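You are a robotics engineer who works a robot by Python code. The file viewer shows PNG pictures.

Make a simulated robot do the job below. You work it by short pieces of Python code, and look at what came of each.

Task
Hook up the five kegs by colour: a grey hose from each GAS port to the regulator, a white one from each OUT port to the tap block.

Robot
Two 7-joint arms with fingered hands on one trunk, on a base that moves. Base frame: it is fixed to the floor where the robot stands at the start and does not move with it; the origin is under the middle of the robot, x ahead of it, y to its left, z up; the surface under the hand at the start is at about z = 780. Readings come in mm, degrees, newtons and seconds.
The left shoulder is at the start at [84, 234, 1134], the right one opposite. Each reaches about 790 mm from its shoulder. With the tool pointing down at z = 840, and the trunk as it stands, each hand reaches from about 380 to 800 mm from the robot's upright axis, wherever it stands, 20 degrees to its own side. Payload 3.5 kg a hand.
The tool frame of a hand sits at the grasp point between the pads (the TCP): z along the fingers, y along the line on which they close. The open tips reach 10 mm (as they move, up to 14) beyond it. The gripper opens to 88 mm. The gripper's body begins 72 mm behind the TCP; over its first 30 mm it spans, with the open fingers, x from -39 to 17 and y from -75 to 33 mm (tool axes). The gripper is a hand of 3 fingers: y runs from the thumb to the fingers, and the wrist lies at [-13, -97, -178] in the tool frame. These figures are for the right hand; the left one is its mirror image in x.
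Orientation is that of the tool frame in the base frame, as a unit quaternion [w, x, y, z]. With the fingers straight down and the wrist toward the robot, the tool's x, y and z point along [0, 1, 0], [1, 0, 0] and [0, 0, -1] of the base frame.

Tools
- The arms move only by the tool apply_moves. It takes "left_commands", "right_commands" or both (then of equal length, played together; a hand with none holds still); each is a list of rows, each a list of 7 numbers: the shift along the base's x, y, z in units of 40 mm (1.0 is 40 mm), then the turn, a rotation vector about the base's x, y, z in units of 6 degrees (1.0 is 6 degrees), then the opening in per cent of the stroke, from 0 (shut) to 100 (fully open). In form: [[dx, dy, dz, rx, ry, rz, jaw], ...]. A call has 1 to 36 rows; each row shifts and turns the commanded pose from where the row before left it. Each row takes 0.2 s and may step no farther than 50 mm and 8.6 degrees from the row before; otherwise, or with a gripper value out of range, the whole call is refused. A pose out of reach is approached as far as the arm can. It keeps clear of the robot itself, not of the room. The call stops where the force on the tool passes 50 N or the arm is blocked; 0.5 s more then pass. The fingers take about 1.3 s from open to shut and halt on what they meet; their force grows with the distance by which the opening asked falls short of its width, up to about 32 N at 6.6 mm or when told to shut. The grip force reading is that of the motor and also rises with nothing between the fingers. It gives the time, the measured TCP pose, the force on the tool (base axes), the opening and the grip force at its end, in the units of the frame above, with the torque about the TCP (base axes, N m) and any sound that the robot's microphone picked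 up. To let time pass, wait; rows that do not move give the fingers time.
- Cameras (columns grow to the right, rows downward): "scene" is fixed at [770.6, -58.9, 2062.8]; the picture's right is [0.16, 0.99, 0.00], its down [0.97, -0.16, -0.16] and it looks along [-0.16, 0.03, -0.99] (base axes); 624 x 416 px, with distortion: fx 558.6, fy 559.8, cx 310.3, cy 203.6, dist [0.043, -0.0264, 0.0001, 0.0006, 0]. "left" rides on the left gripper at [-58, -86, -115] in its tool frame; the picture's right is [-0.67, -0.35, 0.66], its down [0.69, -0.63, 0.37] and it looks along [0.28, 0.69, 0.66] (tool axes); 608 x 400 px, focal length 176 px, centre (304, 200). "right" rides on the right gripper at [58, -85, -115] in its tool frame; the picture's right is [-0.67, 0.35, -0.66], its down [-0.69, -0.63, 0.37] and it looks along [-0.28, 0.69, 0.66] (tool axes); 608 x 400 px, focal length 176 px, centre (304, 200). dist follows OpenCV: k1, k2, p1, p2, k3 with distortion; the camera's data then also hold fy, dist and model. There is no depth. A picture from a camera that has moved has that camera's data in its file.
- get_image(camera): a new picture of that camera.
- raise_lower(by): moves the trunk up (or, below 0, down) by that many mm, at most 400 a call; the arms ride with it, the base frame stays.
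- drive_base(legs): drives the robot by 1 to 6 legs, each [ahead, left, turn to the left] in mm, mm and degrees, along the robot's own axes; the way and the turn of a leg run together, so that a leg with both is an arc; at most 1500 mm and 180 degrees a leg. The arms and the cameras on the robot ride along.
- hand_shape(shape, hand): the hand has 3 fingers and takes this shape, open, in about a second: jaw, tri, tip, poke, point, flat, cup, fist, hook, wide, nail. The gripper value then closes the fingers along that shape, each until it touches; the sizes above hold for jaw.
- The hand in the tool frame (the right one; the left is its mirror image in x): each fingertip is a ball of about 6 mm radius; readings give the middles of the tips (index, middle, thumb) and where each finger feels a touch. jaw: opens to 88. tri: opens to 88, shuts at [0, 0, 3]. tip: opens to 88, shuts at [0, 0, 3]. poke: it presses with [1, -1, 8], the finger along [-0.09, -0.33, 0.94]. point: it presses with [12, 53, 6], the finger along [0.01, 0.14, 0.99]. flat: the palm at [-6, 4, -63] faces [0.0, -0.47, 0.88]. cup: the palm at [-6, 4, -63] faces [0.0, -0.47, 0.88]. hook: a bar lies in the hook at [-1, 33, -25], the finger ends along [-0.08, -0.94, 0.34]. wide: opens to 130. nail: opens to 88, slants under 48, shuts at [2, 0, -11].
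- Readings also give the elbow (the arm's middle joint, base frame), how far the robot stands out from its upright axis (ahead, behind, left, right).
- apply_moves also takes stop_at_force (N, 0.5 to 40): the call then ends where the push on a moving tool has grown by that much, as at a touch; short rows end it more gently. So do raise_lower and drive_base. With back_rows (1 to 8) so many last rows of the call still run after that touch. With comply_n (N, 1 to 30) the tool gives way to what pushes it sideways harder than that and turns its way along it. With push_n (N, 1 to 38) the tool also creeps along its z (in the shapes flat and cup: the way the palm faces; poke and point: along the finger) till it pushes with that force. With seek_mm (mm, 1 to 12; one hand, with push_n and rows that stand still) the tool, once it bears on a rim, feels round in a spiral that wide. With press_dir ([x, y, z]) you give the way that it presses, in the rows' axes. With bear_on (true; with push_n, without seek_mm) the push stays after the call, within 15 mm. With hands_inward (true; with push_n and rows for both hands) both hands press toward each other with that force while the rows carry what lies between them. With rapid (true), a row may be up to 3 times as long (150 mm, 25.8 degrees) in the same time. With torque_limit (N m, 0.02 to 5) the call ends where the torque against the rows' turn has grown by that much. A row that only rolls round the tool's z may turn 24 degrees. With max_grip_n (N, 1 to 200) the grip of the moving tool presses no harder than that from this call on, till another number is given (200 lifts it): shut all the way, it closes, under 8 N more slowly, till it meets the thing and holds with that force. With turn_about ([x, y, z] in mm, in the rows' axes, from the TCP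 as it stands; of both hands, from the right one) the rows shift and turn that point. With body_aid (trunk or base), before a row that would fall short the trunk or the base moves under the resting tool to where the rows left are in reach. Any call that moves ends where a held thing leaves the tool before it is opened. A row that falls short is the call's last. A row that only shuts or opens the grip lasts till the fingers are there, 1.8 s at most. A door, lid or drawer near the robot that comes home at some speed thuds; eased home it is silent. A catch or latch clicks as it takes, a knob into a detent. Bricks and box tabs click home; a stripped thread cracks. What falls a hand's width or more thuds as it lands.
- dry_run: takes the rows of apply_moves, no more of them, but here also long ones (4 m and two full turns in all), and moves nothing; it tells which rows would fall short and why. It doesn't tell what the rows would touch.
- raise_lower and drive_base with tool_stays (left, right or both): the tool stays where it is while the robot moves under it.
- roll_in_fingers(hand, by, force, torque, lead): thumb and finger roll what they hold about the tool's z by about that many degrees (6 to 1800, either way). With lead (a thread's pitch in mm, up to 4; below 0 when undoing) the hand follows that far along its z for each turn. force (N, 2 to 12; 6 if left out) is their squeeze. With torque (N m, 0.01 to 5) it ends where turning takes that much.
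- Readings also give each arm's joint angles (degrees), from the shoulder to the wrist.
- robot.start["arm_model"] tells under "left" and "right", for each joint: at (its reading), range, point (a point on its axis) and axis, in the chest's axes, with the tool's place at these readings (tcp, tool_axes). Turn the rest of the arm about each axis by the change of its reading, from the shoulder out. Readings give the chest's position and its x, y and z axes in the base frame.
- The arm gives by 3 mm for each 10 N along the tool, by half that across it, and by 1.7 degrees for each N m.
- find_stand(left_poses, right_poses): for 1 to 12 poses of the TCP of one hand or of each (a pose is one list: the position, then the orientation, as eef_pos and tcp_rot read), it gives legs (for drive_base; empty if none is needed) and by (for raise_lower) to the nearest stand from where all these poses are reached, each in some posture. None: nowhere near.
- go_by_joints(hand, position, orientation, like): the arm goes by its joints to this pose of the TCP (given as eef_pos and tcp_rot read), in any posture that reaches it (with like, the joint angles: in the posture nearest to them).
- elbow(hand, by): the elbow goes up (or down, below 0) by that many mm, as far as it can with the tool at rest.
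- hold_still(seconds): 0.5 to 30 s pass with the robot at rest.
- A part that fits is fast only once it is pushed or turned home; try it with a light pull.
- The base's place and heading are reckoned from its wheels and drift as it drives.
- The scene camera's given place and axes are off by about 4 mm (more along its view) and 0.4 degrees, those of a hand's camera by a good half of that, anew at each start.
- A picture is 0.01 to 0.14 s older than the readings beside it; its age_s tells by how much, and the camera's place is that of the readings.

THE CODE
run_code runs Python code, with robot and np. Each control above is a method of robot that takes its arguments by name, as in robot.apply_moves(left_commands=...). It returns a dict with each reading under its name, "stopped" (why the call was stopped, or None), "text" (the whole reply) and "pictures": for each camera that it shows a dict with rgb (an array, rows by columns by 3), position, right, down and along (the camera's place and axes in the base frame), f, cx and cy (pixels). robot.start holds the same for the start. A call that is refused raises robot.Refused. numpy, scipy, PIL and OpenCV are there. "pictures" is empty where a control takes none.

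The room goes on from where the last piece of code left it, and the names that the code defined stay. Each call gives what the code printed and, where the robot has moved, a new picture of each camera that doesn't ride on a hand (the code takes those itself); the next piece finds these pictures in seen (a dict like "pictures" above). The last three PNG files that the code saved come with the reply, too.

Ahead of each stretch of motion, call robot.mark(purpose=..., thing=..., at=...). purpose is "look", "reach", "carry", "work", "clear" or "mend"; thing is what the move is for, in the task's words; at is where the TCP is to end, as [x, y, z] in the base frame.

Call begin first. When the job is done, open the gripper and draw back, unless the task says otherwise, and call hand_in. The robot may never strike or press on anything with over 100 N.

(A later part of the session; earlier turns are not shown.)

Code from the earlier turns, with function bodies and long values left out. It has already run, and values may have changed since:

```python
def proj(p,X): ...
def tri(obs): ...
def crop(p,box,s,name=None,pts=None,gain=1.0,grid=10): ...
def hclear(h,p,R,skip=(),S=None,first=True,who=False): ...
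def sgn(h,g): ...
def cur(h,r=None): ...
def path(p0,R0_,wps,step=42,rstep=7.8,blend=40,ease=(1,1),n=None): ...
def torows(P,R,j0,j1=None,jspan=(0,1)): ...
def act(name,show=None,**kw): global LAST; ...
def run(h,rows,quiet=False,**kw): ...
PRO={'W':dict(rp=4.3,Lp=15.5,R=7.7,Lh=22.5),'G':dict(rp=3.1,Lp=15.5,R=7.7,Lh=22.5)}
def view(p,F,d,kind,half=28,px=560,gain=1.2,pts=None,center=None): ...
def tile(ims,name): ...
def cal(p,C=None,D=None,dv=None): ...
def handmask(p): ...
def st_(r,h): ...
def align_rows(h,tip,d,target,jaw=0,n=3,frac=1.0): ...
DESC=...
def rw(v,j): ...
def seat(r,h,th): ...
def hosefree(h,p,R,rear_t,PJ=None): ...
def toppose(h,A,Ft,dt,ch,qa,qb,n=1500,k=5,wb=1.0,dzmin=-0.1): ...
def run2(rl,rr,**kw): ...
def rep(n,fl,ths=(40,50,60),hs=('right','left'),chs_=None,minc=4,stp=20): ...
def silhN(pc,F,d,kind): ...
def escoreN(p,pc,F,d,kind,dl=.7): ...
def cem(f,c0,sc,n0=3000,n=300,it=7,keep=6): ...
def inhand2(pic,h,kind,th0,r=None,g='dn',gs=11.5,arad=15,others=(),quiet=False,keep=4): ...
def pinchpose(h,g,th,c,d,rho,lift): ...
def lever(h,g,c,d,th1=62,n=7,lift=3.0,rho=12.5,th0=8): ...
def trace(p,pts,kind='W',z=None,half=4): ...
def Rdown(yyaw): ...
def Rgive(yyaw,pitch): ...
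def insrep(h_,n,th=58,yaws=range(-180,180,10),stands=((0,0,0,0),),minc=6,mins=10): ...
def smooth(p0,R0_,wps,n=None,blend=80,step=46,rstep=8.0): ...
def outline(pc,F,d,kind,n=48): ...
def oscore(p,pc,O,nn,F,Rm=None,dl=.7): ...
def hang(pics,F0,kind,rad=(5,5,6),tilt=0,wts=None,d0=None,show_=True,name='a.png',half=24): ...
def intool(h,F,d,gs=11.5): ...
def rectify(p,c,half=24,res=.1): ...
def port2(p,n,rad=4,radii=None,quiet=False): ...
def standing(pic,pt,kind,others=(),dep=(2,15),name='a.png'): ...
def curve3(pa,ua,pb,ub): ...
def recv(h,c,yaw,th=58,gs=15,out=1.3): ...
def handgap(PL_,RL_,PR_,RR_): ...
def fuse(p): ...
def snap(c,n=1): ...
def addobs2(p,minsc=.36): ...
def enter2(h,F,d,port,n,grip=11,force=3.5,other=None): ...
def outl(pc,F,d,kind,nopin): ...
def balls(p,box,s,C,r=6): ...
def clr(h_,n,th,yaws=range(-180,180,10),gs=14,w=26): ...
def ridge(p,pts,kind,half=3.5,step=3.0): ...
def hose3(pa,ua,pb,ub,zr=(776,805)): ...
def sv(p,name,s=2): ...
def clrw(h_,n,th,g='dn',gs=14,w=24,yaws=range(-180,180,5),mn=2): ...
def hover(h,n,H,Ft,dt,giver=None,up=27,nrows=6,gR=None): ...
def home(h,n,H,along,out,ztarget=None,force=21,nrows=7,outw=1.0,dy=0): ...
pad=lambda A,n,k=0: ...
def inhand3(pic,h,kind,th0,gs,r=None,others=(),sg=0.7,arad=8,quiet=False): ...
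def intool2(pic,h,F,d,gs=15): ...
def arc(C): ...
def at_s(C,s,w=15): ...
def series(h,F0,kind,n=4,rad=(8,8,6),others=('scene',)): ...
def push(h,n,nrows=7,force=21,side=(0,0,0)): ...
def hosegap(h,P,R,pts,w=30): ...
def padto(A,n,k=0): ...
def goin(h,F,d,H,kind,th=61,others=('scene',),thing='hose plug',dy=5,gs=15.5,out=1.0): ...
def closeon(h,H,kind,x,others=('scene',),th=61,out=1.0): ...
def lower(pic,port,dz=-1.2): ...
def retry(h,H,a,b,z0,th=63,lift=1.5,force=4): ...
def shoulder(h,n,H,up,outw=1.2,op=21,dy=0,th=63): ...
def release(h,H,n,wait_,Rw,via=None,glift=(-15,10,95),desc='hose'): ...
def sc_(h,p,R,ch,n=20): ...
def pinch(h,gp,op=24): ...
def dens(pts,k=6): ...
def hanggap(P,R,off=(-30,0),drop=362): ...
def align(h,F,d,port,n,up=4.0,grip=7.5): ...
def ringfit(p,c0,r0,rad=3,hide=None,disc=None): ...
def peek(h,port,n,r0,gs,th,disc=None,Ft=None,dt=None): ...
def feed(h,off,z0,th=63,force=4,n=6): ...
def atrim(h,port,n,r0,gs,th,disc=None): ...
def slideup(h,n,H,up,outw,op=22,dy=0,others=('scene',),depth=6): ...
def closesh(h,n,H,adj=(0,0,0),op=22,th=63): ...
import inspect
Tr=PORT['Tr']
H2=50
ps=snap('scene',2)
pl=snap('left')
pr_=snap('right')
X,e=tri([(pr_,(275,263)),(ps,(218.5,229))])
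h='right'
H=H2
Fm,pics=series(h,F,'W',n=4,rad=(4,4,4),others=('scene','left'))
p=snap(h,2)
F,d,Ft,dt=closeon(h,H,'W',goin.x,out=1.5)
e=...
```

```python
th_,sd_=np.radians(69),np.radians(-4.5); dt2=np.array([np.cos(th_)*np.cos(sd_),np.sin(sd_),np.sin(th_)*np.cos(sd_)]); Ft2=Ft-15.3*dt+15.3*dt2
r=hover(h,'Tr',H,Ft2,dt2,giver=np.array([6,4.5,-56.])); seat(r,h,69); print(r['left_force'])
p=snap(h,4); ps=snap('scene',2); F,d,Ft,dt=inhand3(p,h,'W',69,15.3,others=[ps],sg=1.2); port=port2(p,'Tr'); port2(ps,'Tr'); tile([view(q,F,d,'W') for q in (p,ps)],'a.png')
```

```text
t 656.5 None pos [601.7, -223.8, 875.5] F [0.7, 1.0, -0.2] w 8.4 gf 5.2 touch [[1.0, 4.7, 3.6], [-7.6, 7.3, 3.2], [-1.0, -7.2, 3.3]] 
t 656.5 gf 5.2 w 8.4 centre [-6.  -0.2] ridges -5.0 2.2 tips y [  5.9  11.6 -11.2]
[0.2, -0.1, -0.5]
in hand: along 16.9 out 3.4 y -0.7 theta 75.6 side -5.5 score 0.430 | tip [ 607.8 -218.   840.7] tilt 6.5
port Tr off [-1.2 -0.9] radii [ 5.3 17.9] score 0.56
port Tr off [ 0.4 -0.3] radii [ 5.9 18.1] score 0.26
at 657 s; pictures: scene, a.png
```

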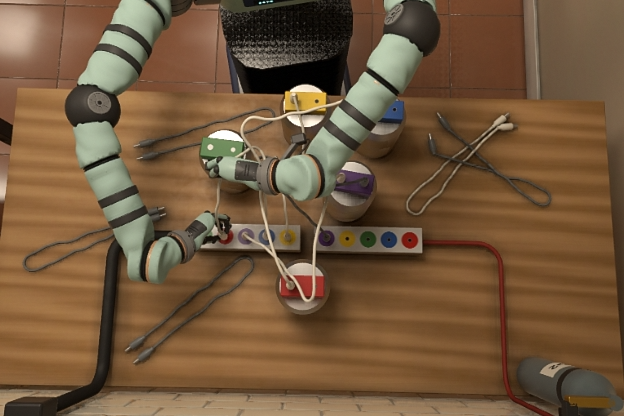

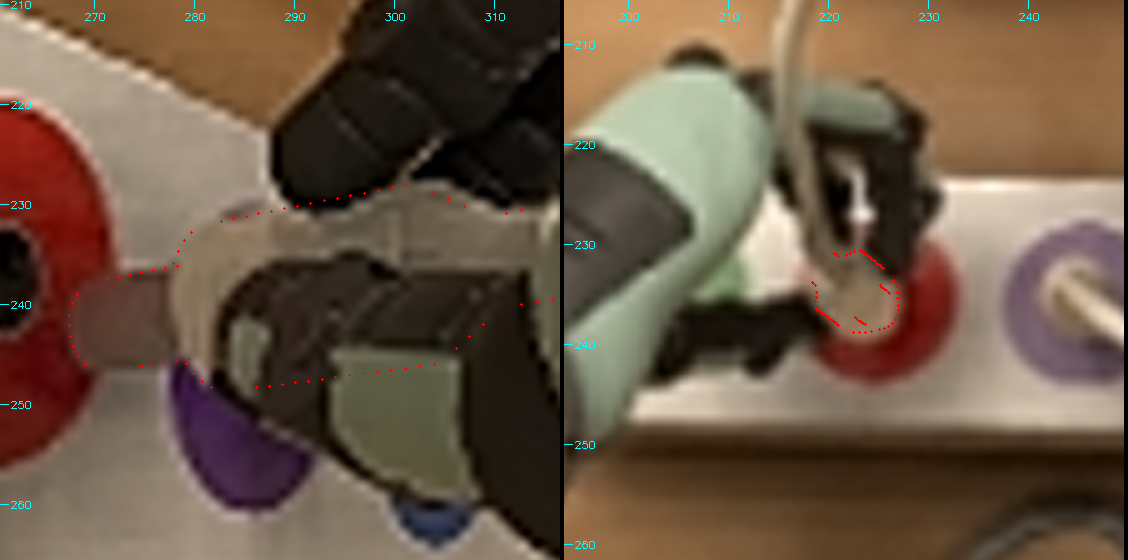

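```python
tip=F+15.5*d; rows=align_rows(h,tip,d,port+[0,0,4.5],n=3,frac=.5); p0,_=cur(h)
robot.mark(purpose='work',thing='push the plug into '+DESC['Tr'],at=[float(v) for v in p0+port-tip-[0,0,15]])
want=p0+np.sum(rows,0)[:3]*40; r=run(h,rows,quiet=True); print((cur(h)[0]-want).round(1)); z0=want[2]-4.5; seat(r,h,72)
off,F,d=peek(h,port,'Tr',5.2,16.9,75,disc=17.8)
```

```text
[ 0.7 -0.4  0.3]
t 657.5 gf 4.8 w 6.7 centre [-6.4  0.1] ridges -6.0 2.1 tips y [  5.9  11.1 -10.8]
in hand: along 16.9 out -1.3 y 1.3 theta 73.7 side 1.3 score 0.221 | tip [ 596.1 -221.5  835.6] tilt 6.6
port moved [ 0.8 -1.3  0. ] score 0.58 tip-port [-7.6  0.2  5.2]
hole px [266. 242.] tip px [270.1 233.7]
at 659 s; pictures: scene, a.png
```

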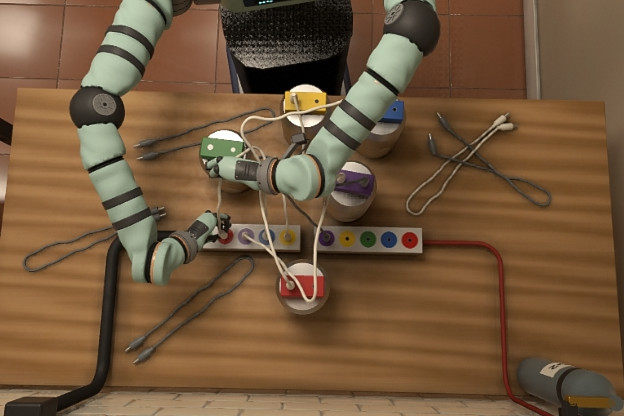

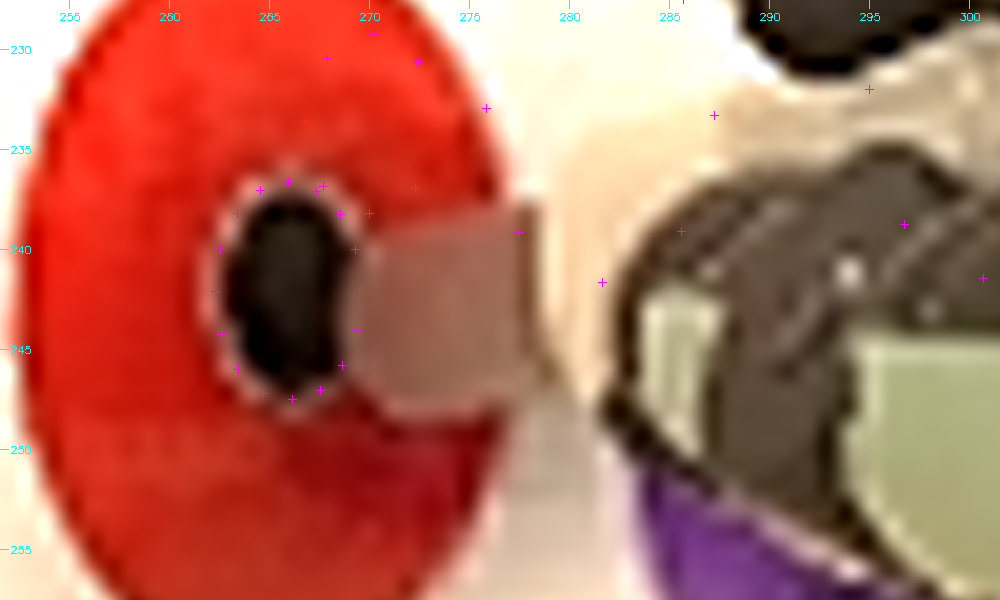

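```python
p=snap(h,4); ps=snap('scene',2); c,s=ringfit(p,port,5.2,disc=17.8); print(c,s)
def inhand4(pic,h,kind,x0,sg,others=(),pri=None):
    p0,R0_=pic['tp'],pic['tR']; handmask(pic); pics=[pic]+list(others); pcs=[cal(p) for p in pics]; s=sgn(h,'dn'); x0=np.array(x0,float); sg=np.array(sg,float)
    def pose(X):
        th=np.radians(X[:,3]); sd_=np.radians(X[:,4]); z=0*th; d0=np.c_[s*np.cos(th),z,np.sin(th)]; d=d0*np.cos(sd_)[:,None]+np.c_[z,np.sin(sd_),z]; e=np.c_[-s*np.sin(th),z,np.cos(th)]
        return np.c_[z,X[:,2],z+3]+X[:,1:2]*e+X[:,0:1]*d,d
    def f(X,dl):
        Ft,dt=pose(X); v=-sum(escoreN(p,pc,p0+Ft@R0_.T,dt@R0_.T,kind,dl)*(1 if i==0 else .5) for i,(p,pc) in enumerate(zip(pics,pcs)))
        return v+0.003*(((X-x0)/sg)**2).sum(1)
    sc,x=cem(f,x0,sg*1.2,keep=4); Ft,dt=pose(x[None]); Ft,dt=Ft[0],dt[0]; F=p0+R0_@Ft; d=R0_@dt
    print('in hand: along %.1f out %.1f y %.1f theta %.1f side %.1f'%tuple(x),'score %.3f'%-sc,'| tip',(F+15.5*d).round(1),'tilt %.1f'%np.degrees(np.arccos(-d[2]))); inhand4.x=x; return F,d,Ft,dt
def overlay(p,h,c,r0,F,d,kind,name='a.png'):
    pc=cal(p); tip=F+15.5*d; a=np.arange(16)*np.pi/8; u=np.c_[np.cos(a),np.sin(a),0*a]; x0,y0=np.ravel(proj(pc,c)).astype(int); rp=PRO[kind]['rp']; e1=np.cross(d,[1,0,0]); e1/=np.linalg.norm(e1); e2=np.cross(d,e1); w=u[::2,:1]*e1+u[::2,1:2]*e2
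    crop(p,(x0-14,y0-16,x0+40,y0+14) if h=='right' else (x0-40,y0-16,x0+14,y0+14),19,name,gain=1.8,grid=5,pts=proj(pc,np.r_[c+r0*u,tip+rp*w,F+7.7*w,F-22*d+7.7*w])); print('tip-port',(tip-c).round(1),'hole px',np.ravel(proj(pc,c)).round(1),'tip px',np.ravel(proj(pc,tip)).round(1))
for i in range(2): F,d,Ft,dt=inhand4(p,h,'W',[17,3.8,-1,79,-7],[1,1.2,1,4,3],others=[ps])
overlay(p,h,c,5.2,F,d,'W'); print(d)
```

```text
[ 603.6 -221.8  830.3] 0.5753463622943809
in hand: along 18.8 out 2.9 y 0.5 theta 81.5 side -7.9 score 0.417 | tip [ 606.4 -218.8  834.3] tilt 9.5
in hand: along 17.8 out 3.0 y 0.7 theta 81.7 side -8.5 score 0.420 | tip [ 606.5 -218.8  835.4] tilt 9.9
tip-port [2.8 2.9 5.1] hole px [266. 242.] tip px [272.1 244.5]
[ 0.1  0.1 -1. ]
at 664 s; pictures: a.png
```

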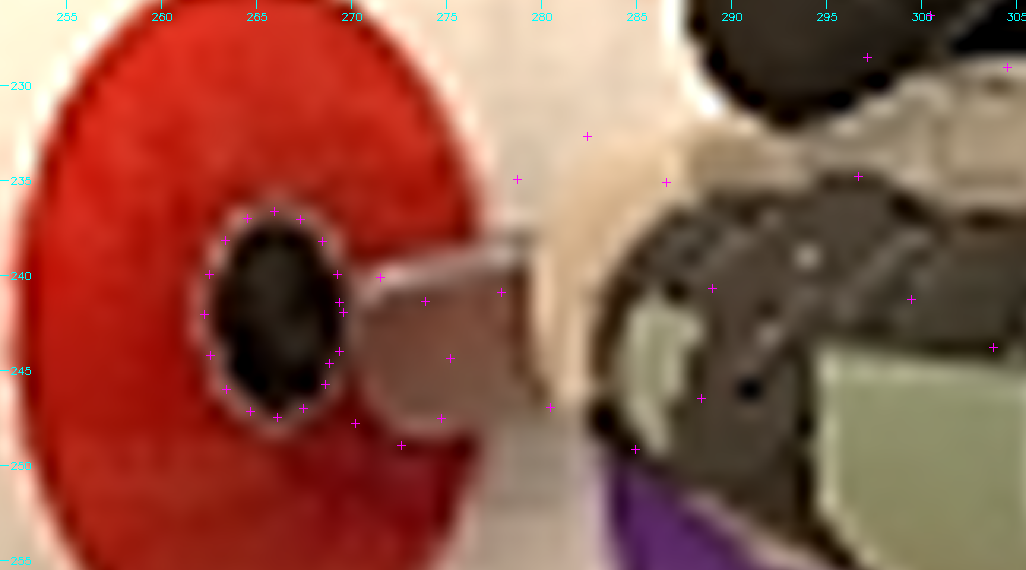

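```python
Fn=np.array([607,-220,855.]); pg,Rg=recv(h,Fn,H,th=64,gs=15.5,out=-0.3); pg=pg-3.5*Rg[:,1]
p0,R0_=cur(h); P,R=path(p0,R0_,[(pg,Rg)],n=3); print(p0,pg,hclear(h,pg,Rg,skip=('Tr',),first=False,who=True))
robot.mark(purpose='mend',thing='white plug creeping out of the fingers over the red tap',at=[float(v) for v in pg])
r=run(h,[rw([0,0,0],30)]+torows(P,R,30),quiet=True); st_(r,h)
r=act('hold_still',seconds=1.0)
pics=[snap(h,2),snap('scene',2)]; F2,d2=hang(pics,Fn,'W',rad=(5,5,4),tilt=4,wts=[1,.6]); x=intool2(pics[0],h,F2,d2,15); print(x,F2-c)
tile([view(q,F2,d2,'W') for q in pics],'a.png')
```

```text
[ 598.9 -225.4  870.3] [ 609.  -223.   873.2] (26.7, 'plugTp', [-10.0, 32.0, -17.0])
t 666.9 None pos [609.0, -222.9, 873.3] F [0.1, 0.3, 0.0] w 26.3 gf 0.1 touch None 
front [ 605.9 -221.5  850.6] d [0.17, -0.12, -0.98] scores [0.3, 0.42]
plug in tool: along 19.2 out -2.8 y 6.4 theta 64.7
(np.float64(19.173705775051133), np.float64(-2.7848677057667595), np.float64(6.4127830569241295)) [ 2.2  0.3 20.3]
at 668 s; pictures: scene, a.png
```

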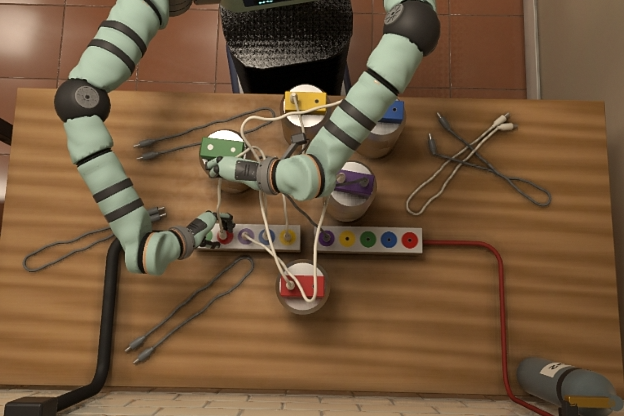

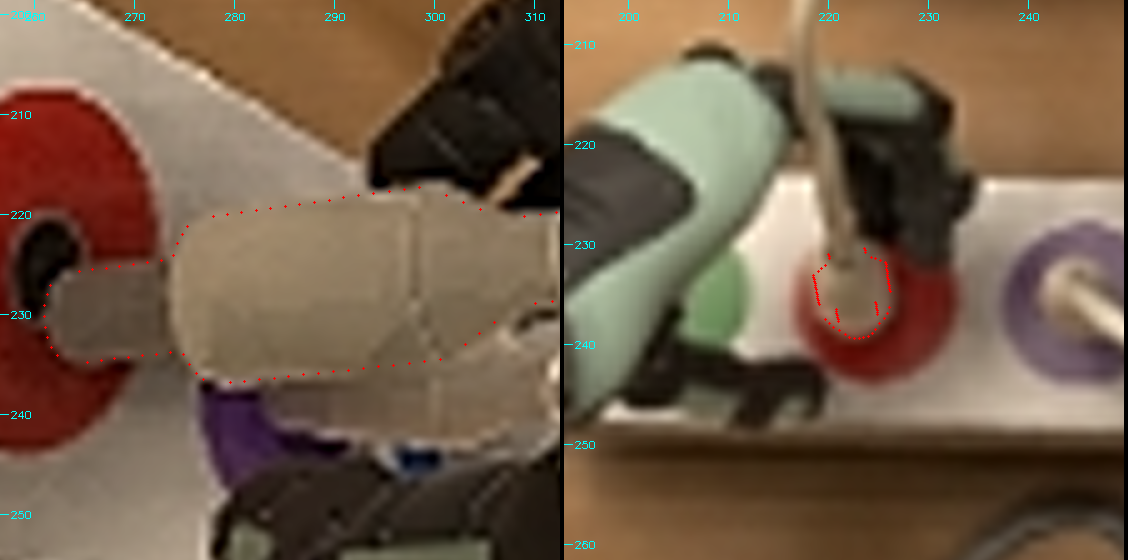

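```python
F,d,Ft,dt=closeon(h,H,'W',np.array(x),out=-1.2,th=64)
p=snap(h,4); c,s=ringfit(p,port,5.2,disc=17.8); print(c,s); overlay(p,h,c,5.2,F,d,'W','b.png'); print(d)
```

```text
t 669.6 None pos [607.1, -222.6, 870.8] F [-0.3, 0.5, 0.6] w 10.1 gf 4.9 touch [[4.0, 6.4, 4.0], [-7.9, 6.5, 0.5], [0.2, -8.2, 3.5]] 
t 669.6 gf 4.9 w 10.1 centre [-3.2  0. ] ridges -5.4 1.0 tips y [  9.9  11.5 -12.2]
in hand: along 16.8 out 0.3 y 0.1 theta 70.5 side -7.1 score 0.443 | tip [ 613.8 -221.5  835.9] tilt 9.8
[ 603.7 -221.8  830.3] 0.5349844127157412
tip-port [10.2  0.3  5.6] hole px [263.6 227.2] tip px [267.2 238.2]
[ 0.2  0.  -1. ]
at 670 s; pictures: scene, a.png, b.png
```

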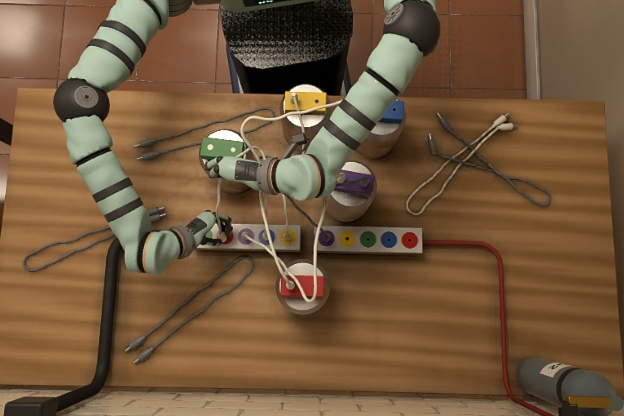

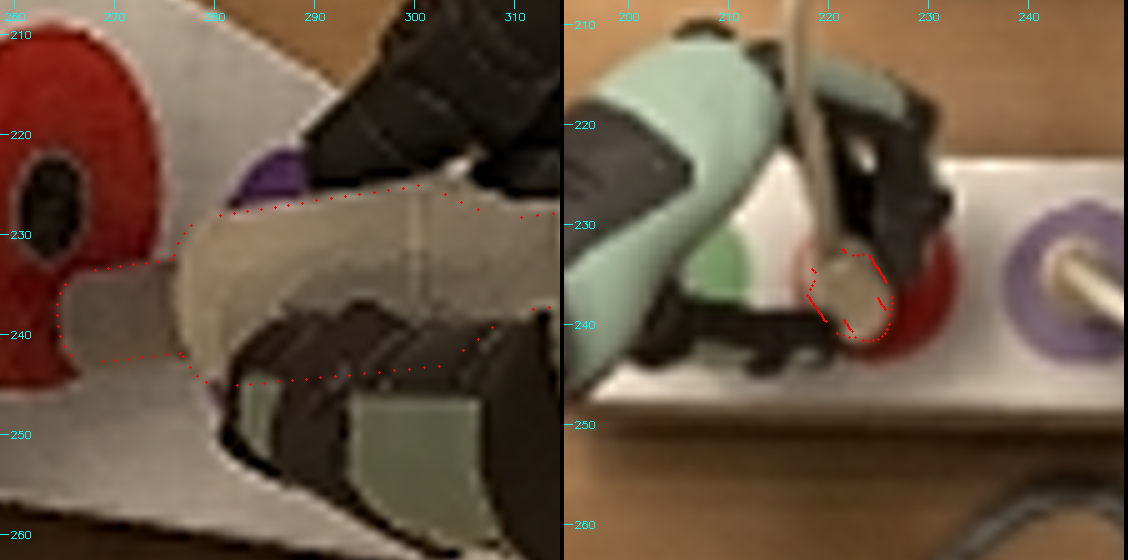

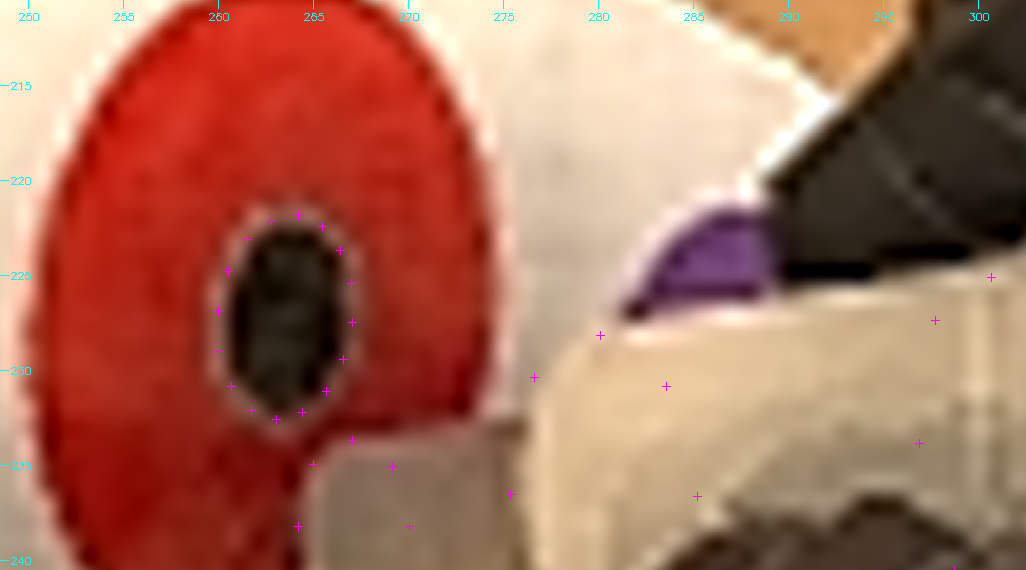

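```python
port=c; tip=F+15.5*d; rows=align_rows(h,tip,d,port+[0,0,4.8],n=3,frac=.45); p0,_=cur(h)
robot.mark(purpose='work',thing='push the plug into '+DESC['Tr'],at=[float(v) for v in p0+port-tip-[0,0,15]])
want=p0+np.sum(rows,0)[:3]*40; r=run2([rw([1.7,0,-.7],0)]*3,rows); print((cur(h)[0]-want).round(1)); z0=want[2]-4.8; seat(r,h,68)
p=snap(h,4); ps=snap('scene',2); c,s=ringfit(p,port,5.2,disc=17.8); print(c,s)
F,d,Ft,dt=inhand4(p,h,'W',[16.8,0.8,0,69,-5],[0.8,1.5,.8,5,3],others=[ps]); overlay(p,h,c,5.2,F,d,'W'); print(d.round(2).tolist())
```

```text
[ 1.   0.4 -0.5]
t 670.6 gf 5.6 w 10.2 centre [-3.4  0.3] ridges -6.6 1.6 tips y [  9.6  10.9 -12.6]
[ 603.7 -221.5  830.3] 0.555069388132806
in hand: along 16.1 out 0.1 y 0.7 theta 69.7 side -7.6 score 0.426 | tip [ 603.6 -222.2  835.9] tilt 5.2
tip-port [-0.1 -0.6  5.5] hole px [263.6 237.5] tip px [267.7 237.4]
[0.09, -0.02, -1.0]
at 671 s; pictures: scene, a.png
```

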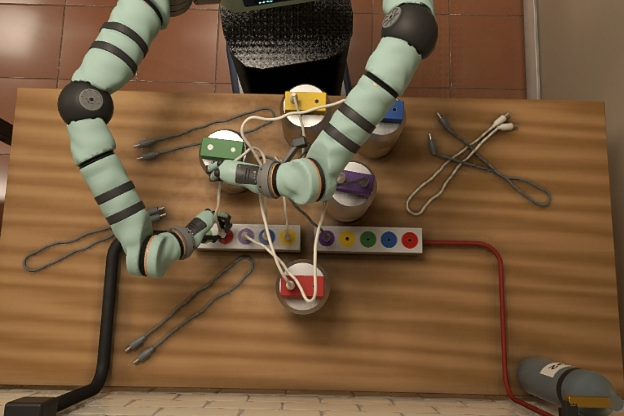

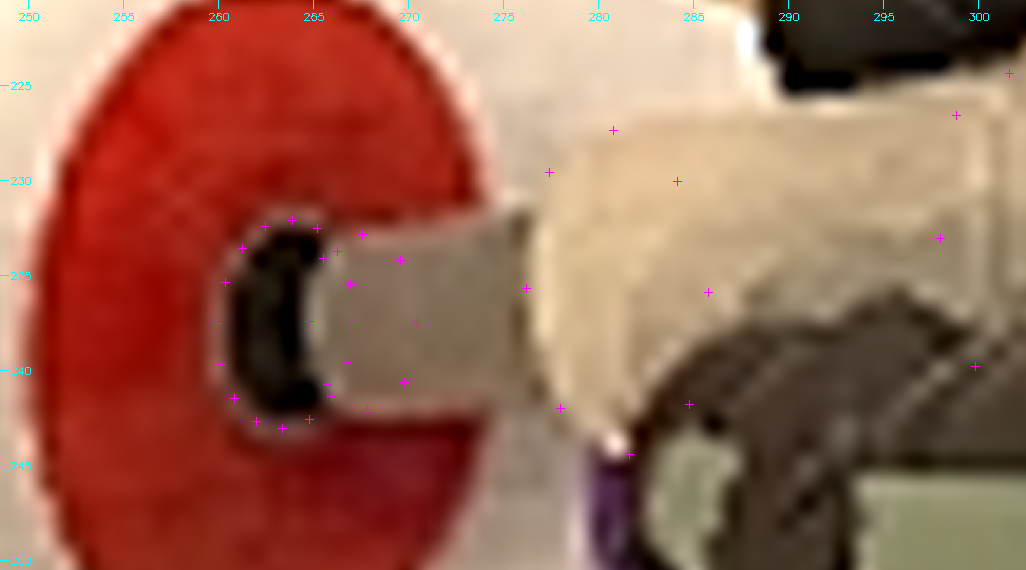

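```python
z0=cur(h)[0][2]-5.0
dep,p=feed(h,np.array([-0.1,0.0]),z0,th=68)
```

```text
t 672.4 stopped in row 6 (right hand): the force on the tool changed by as much as was asked; the commanded pose now lies on the row's line, as far along as the tool got pos [600.8, -223.8, 861.8] F [0.8, 0.2, 0.7] w 10.1 gf 5.9 touch [[2.8, 6.7, 4.6], [-6.7, 7.4, 2.3], [-0.6, -8.1, 3.3]] 
depth 3.1
t 672.4 gf 5.9 w 10.1 centre [-3.1  0.3] ridges -5.0 1.9 tips y [ 10.4  11.5 -12.3]
at 672 s; pictures: scene, a.png
```

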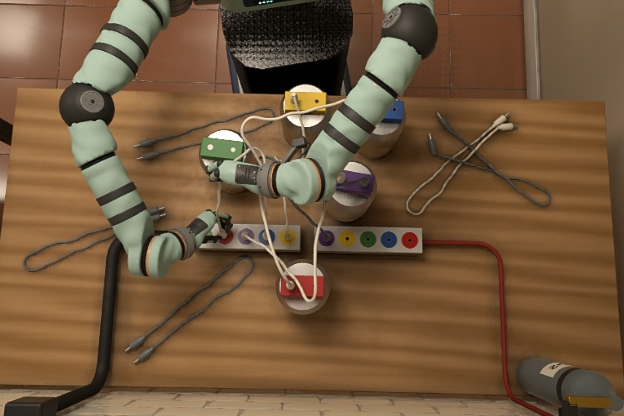

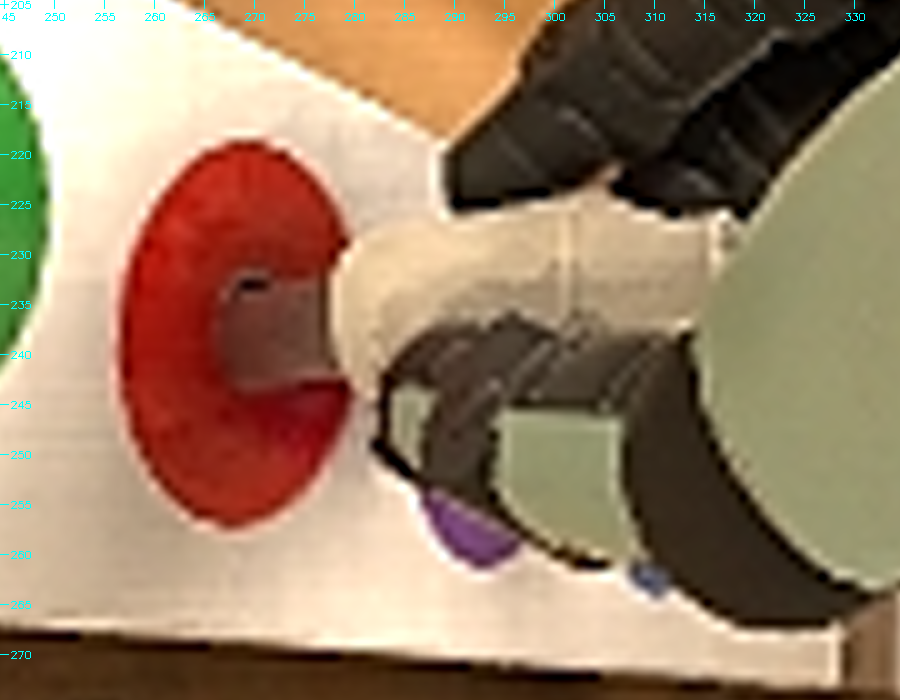

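```python
p=snap(h,6); ps=snap('scene',2); c2,s=ringfit(p,c,5.2,disc=17.8); print(c2,s)
F,d,Ft,dt=inhand4(p,h,'W',[15.3,0.5,0.4,70,-7.6],[1,1,.6,4,3],others=[ps]); overlay(p,h,c2,5.2,F,d,'W','b.png'); print(d.round(2).tolist())
crop(p,(258,226,290,250),30,'a.png',gain=2.5,grid=2)
```

```text
[ 603.4 -222.4  830.3] 0.4696388899220768
in hand: along 15.4 out 0.7 y 0.8 theta 71.3 side -8.2 score 0.460 | tip [ 604.5 -221.2  828.6] tilt 6.6
tip-port [ 1.   1.1 -1.7] hole px [269.6 237.4] tip px [268.9 238.6]
[0.11, -0.0, -0.99]
at 672 s; pictures: b.png, a.png
```

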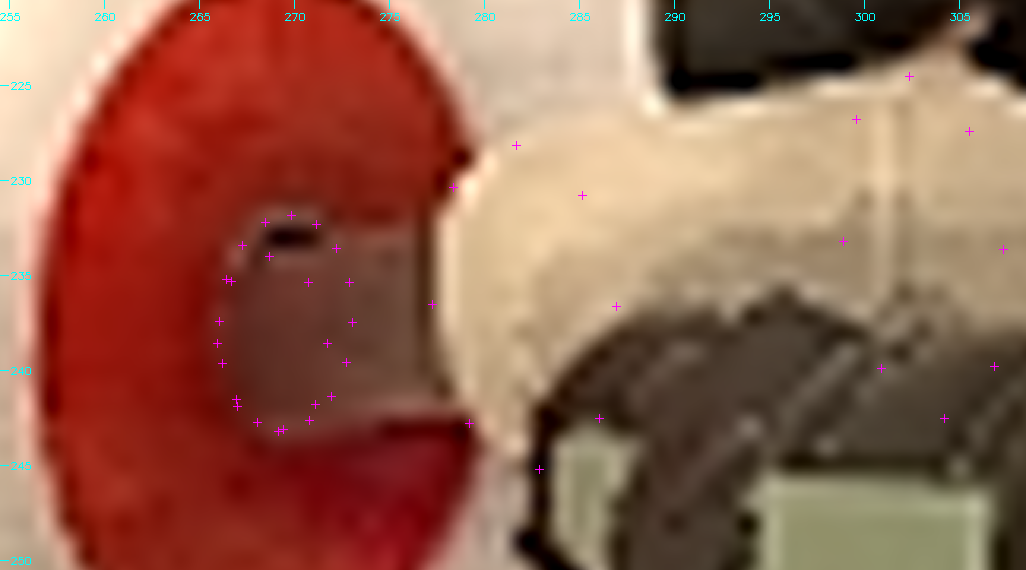

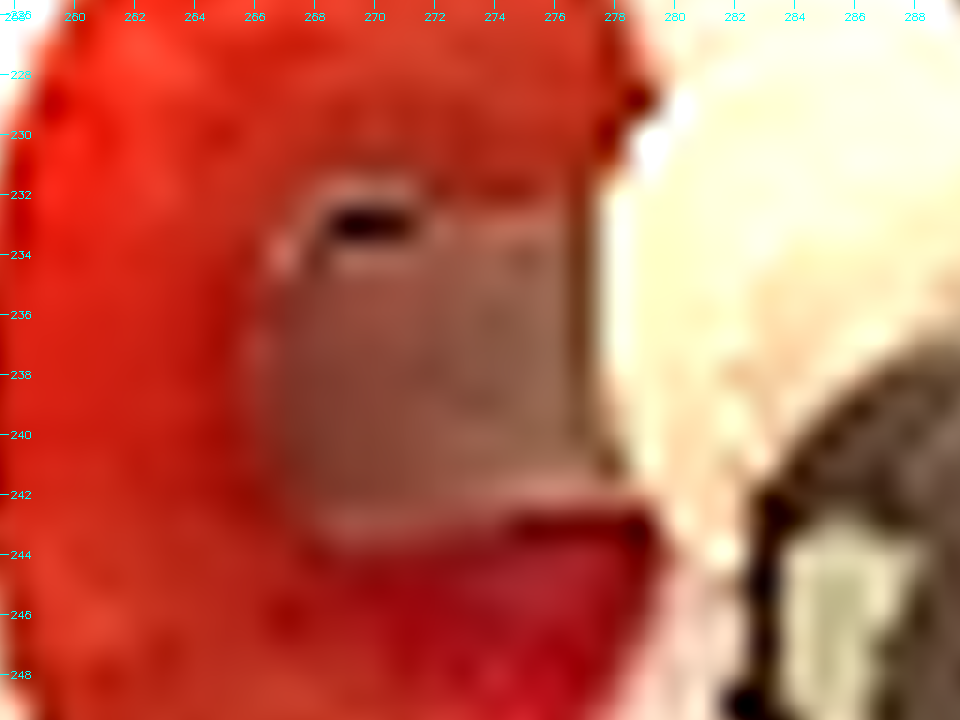

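```python
z0=cur(h)[0][2]+0.3
dep,p=retry(h,H,-0.35,1.1,z0,th=68,lift=1.8)
```

```text
t 674.0 stopped in row 6 (right hand): the force on the tool changed by as much as was asked; the commanded pose now lies on the row's line, as far along as the tool got pos [598.5, -222.7, 862.8] F [0.0, -0.4, 1.0] w 11.5 gf 7.2 touch [[3.0, 5.4, 3.3], [-8.4, 5.8, 1.5], [-1.0, -8.0, 3.3]] 
depth -0.7
t 674.0 gf 7.2 w 11.5 centre [-3.4 -0.6] ridges -4.8 1.6 tips y [  8.8   9.7 -12.3]
at 674 s; pictures: scene, a.png
```

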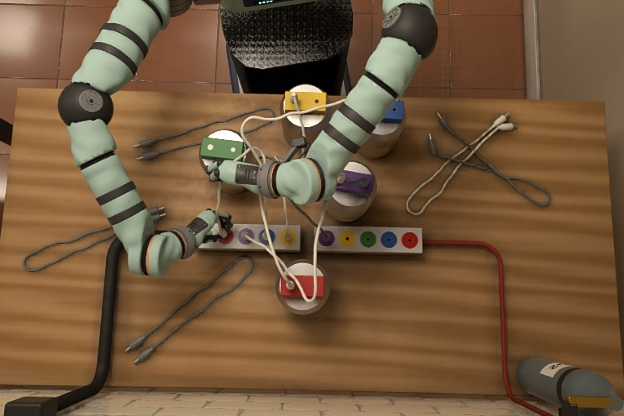

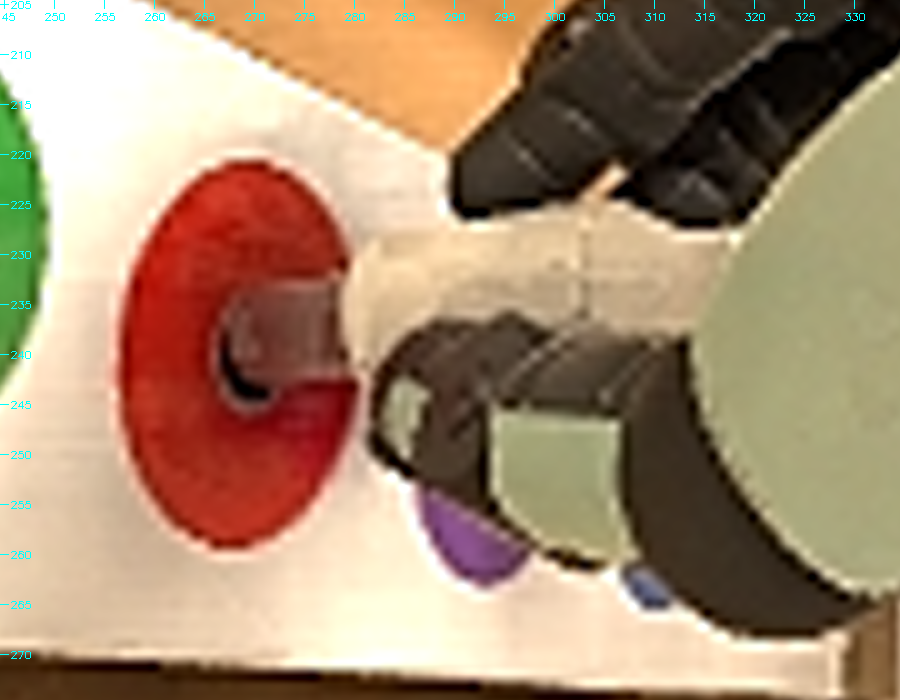

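```python
p0=cur(h)[0]
r=run(h,[rw([0.75,-0.65,0.3],0),rw([0.75,-0.65,0],0)],quiet=True); st_(r,h); print((cur(h)[0]-p0).round(1))
p=snap(h,6); crop(p,(258,226,290,250),30,'a.png',gain=2.2,grid=2)
```

```text
t 674.6 None pos [600.3, -223.9, 861.7] F [-0.7, -0.8, 0.1] w 9.3 gf 5.2 touch [[3.3, 6.1, 3.6], [-7.8, 5.6, 1.7], [-1.1, -7.5, 4.0]] 
[ 1.8 -1.2 -1.1]
at 675 s; pictures: scene, a.png
```

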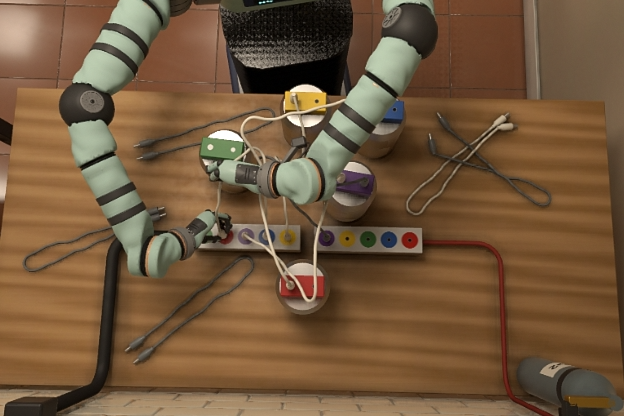

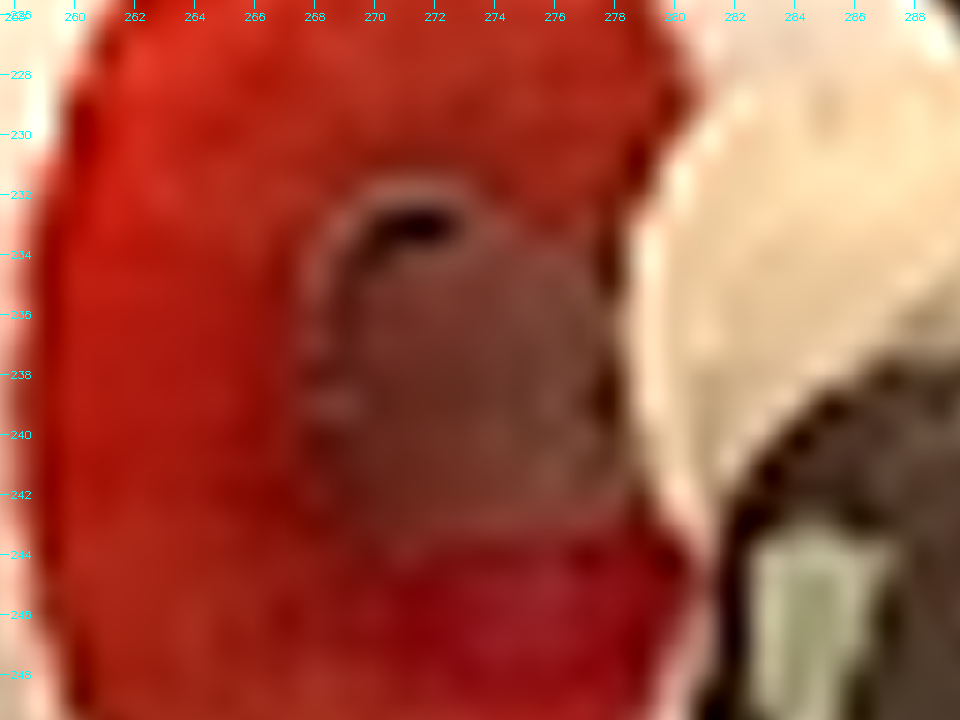

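```python
z0=cur(h)[0][2]+1.8
dep,p=feed(h,np.array([0.3,0.0]),z0,th=68,n=5)
```

```text
t 676.1 stopped in row 5 (right hand): the force on the tool changed by as much as was asked; the commanded pose now lies on the row's line, as far along as the tool got pos [600.0, -225.1, 856.8] F [-0.8, 0.4, 0.2] w 9.3 gf 6.7 touch [[3.1, 6.1, 4.4], [-8.7, 6.6, 3.4], [-1.0, -7.5, 3.6]] 
depth 6.7
t 676.1 gf 6.7 w 9.3 centre [-4.1  0.6] ridges -5.4 1.5 tips y [  9.5  11.  -10.5]
at 676 s; pictures: scene, a.png
```

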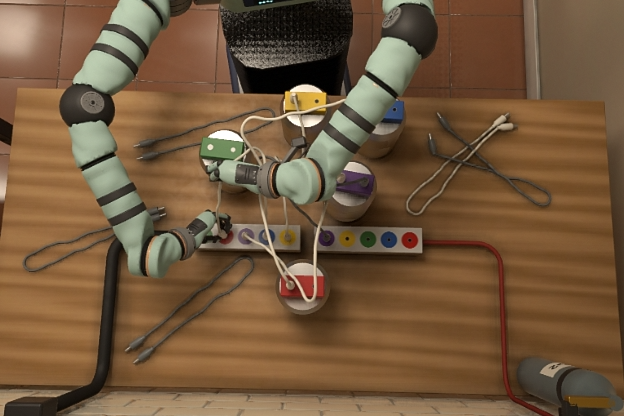

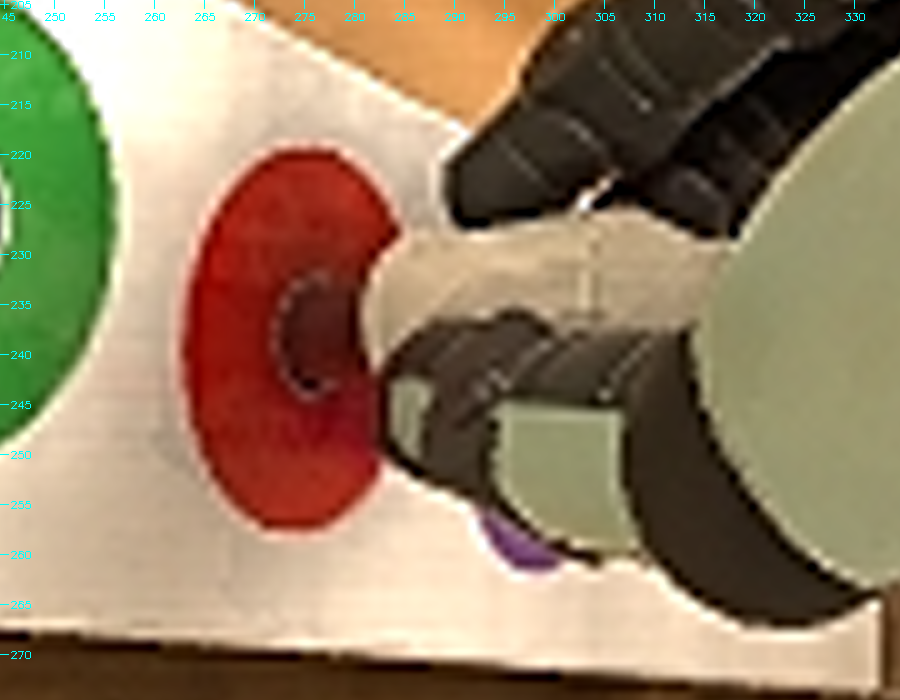

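```python
p=slideup(h,'Tr',H,13.3,1.8,dy=-0.5)
ps=snap('scene',2); c2,s=ringfit(p,c,5.2,disc=17.8); print(c2,s)
F,d=hang([p,ps],c2+[0,0,10],'W',rad=(2,2,3),tilt=4,wts=[1,.6]); print(intool2(p,h,F,d,28)); tile([view(q,F,d,'W') for q in (p,ps)],'a.png')
```

```text
t 677.9 None pos [602.8, -223.5, 870.6] F [0.1, 1.1, 0.2] w 17.8 gf 0.0 touch None 
[ 604.1 -222.2  830.3] 0.5031051866874919
front [ 603.3 -219.9  843.5] d [0.13, -0.09, -0.99] scores [0.34, 0.38]
plug in tool: along 23.2 out 2.0 y 6.7 theta 67.8
(np.float64(23.151912070115166), np.float64(1.9925696396637393), np.float64(6.722635378583079))
at 678 s; pictures: scene, b.png, a.png
```

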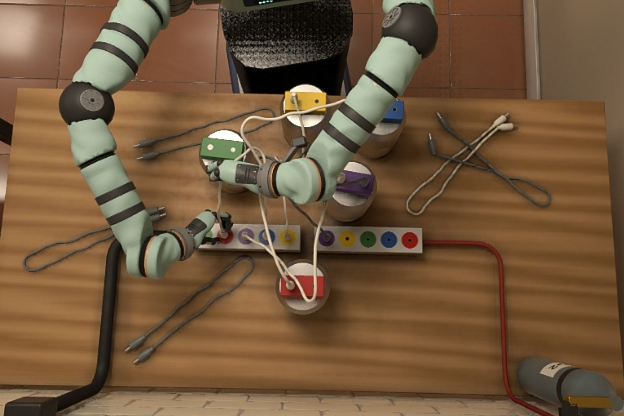

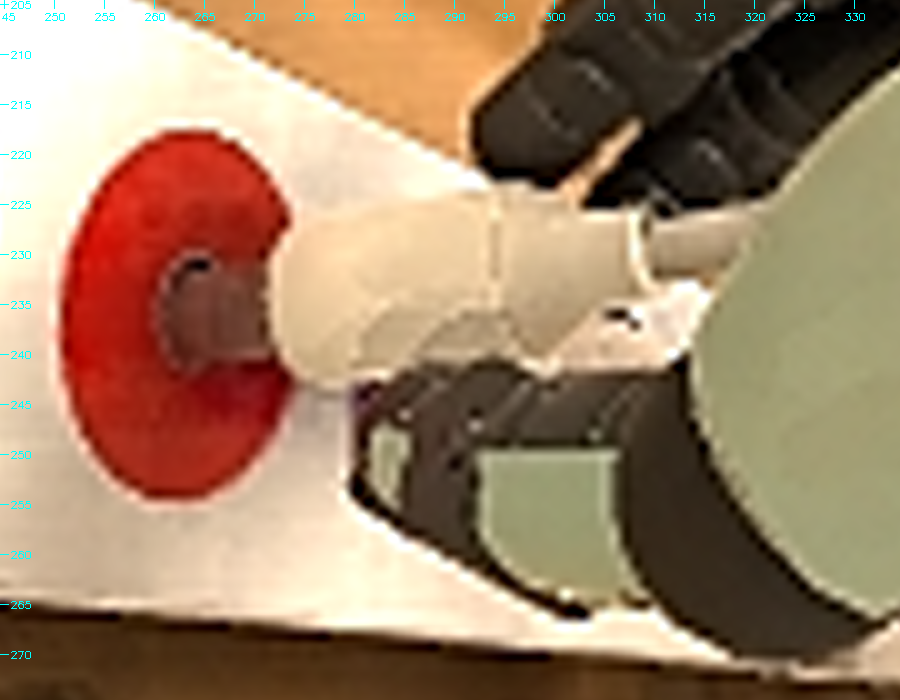

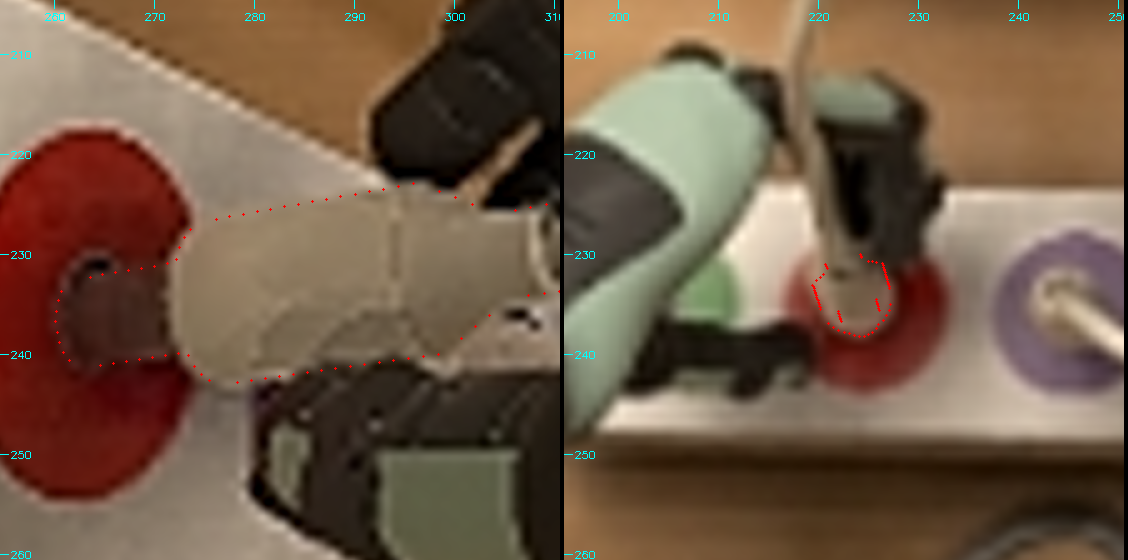

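```python
r=run('left',[rw([2.5,0,-3],0)]*3,quiet=True); st_(r,'left')
p=snap(h,4); ps=snap('scene',2); crop(p,(245,205,335,275),10,'b.png',gain=2.0,grid=5)
F,d=hang([p,ps],c2+[0,0,10],'W',rad=(2,2,4),tilt=4,wts=[1,.6]); print(intool2(p,h,F,d,28))
```

```text
t 678.9 None pos [524.7, -188.9, 1023.3] F [-0.1, 0.6, -0.1] w 0.1 gf 11.8 touch None 
front [ 605.7 -220.5  842.1] d [-0.01, 0.13, -0.99] scores [0.26, 0.4]
plug in tool: along 24.9 out 1.0 y -2.5 theta 72.5
(np.float64(24.94572574591978), np.float64(0.962128573772221), np.float64(-2.5370387886096064))
at 679 s; pictures: scene, b.png, a.png
```

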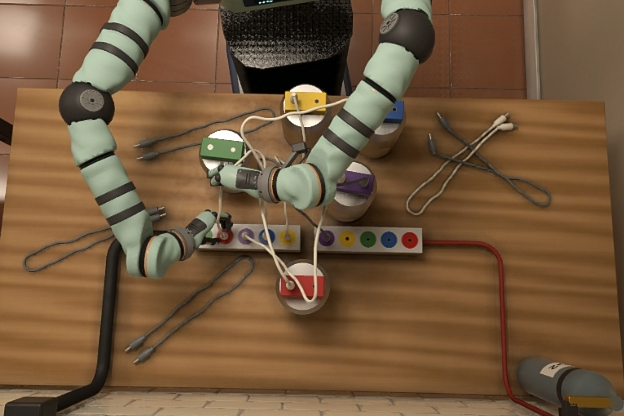

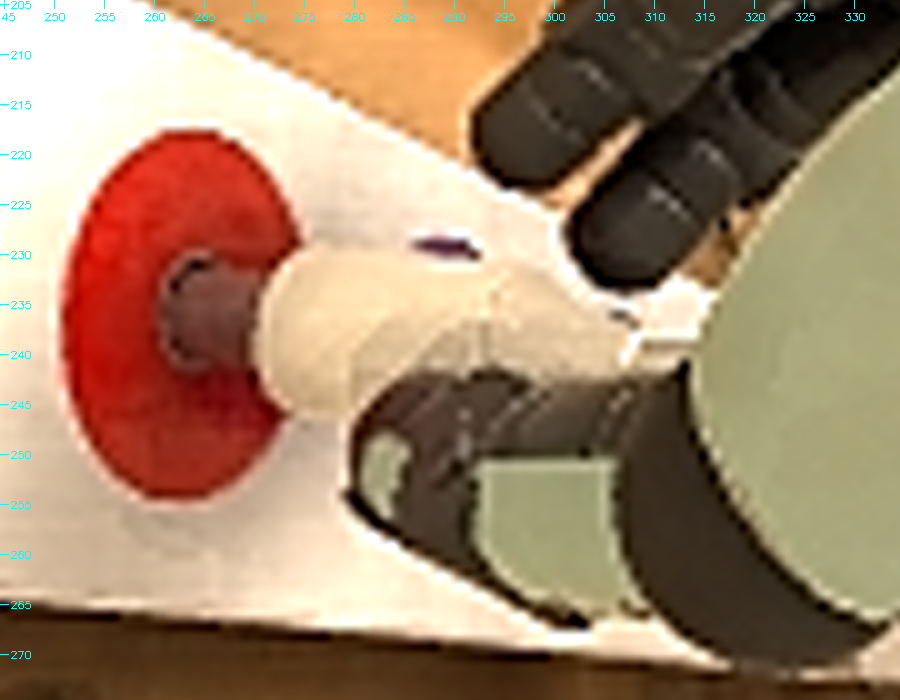

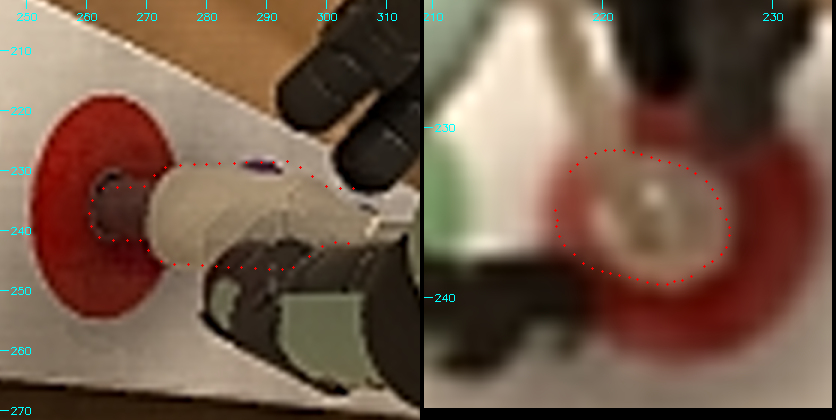

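```python
ps=snap('scene',8); p=snap(h,4); pl=snap('left',2)
V=np.array([c2+[0,0,z] for z in (0,12,35,49)])
crop(ps,(208,222,240,248),24,'a.png',gain=1.3,grid=5,pts=proj(cal(ps),V))
x0,y0=np.ravel(proj(cal(pl),c2+[0,0,25])).astype(int); print(x0,y0)
crop(pl,(x0-35,y0-30,x0+35,min(y0+30,399)),12,'b.png',gain=1.5,grid=10,pts=proj(cal(pl),V))
crop(p,(255,220,325,255),13,'c.png',gain=1.5,grid=5,pts=proj(cal(p),V))
```

```text
365 346
at 679 s; pictures: a.png, b.png, c.png
```

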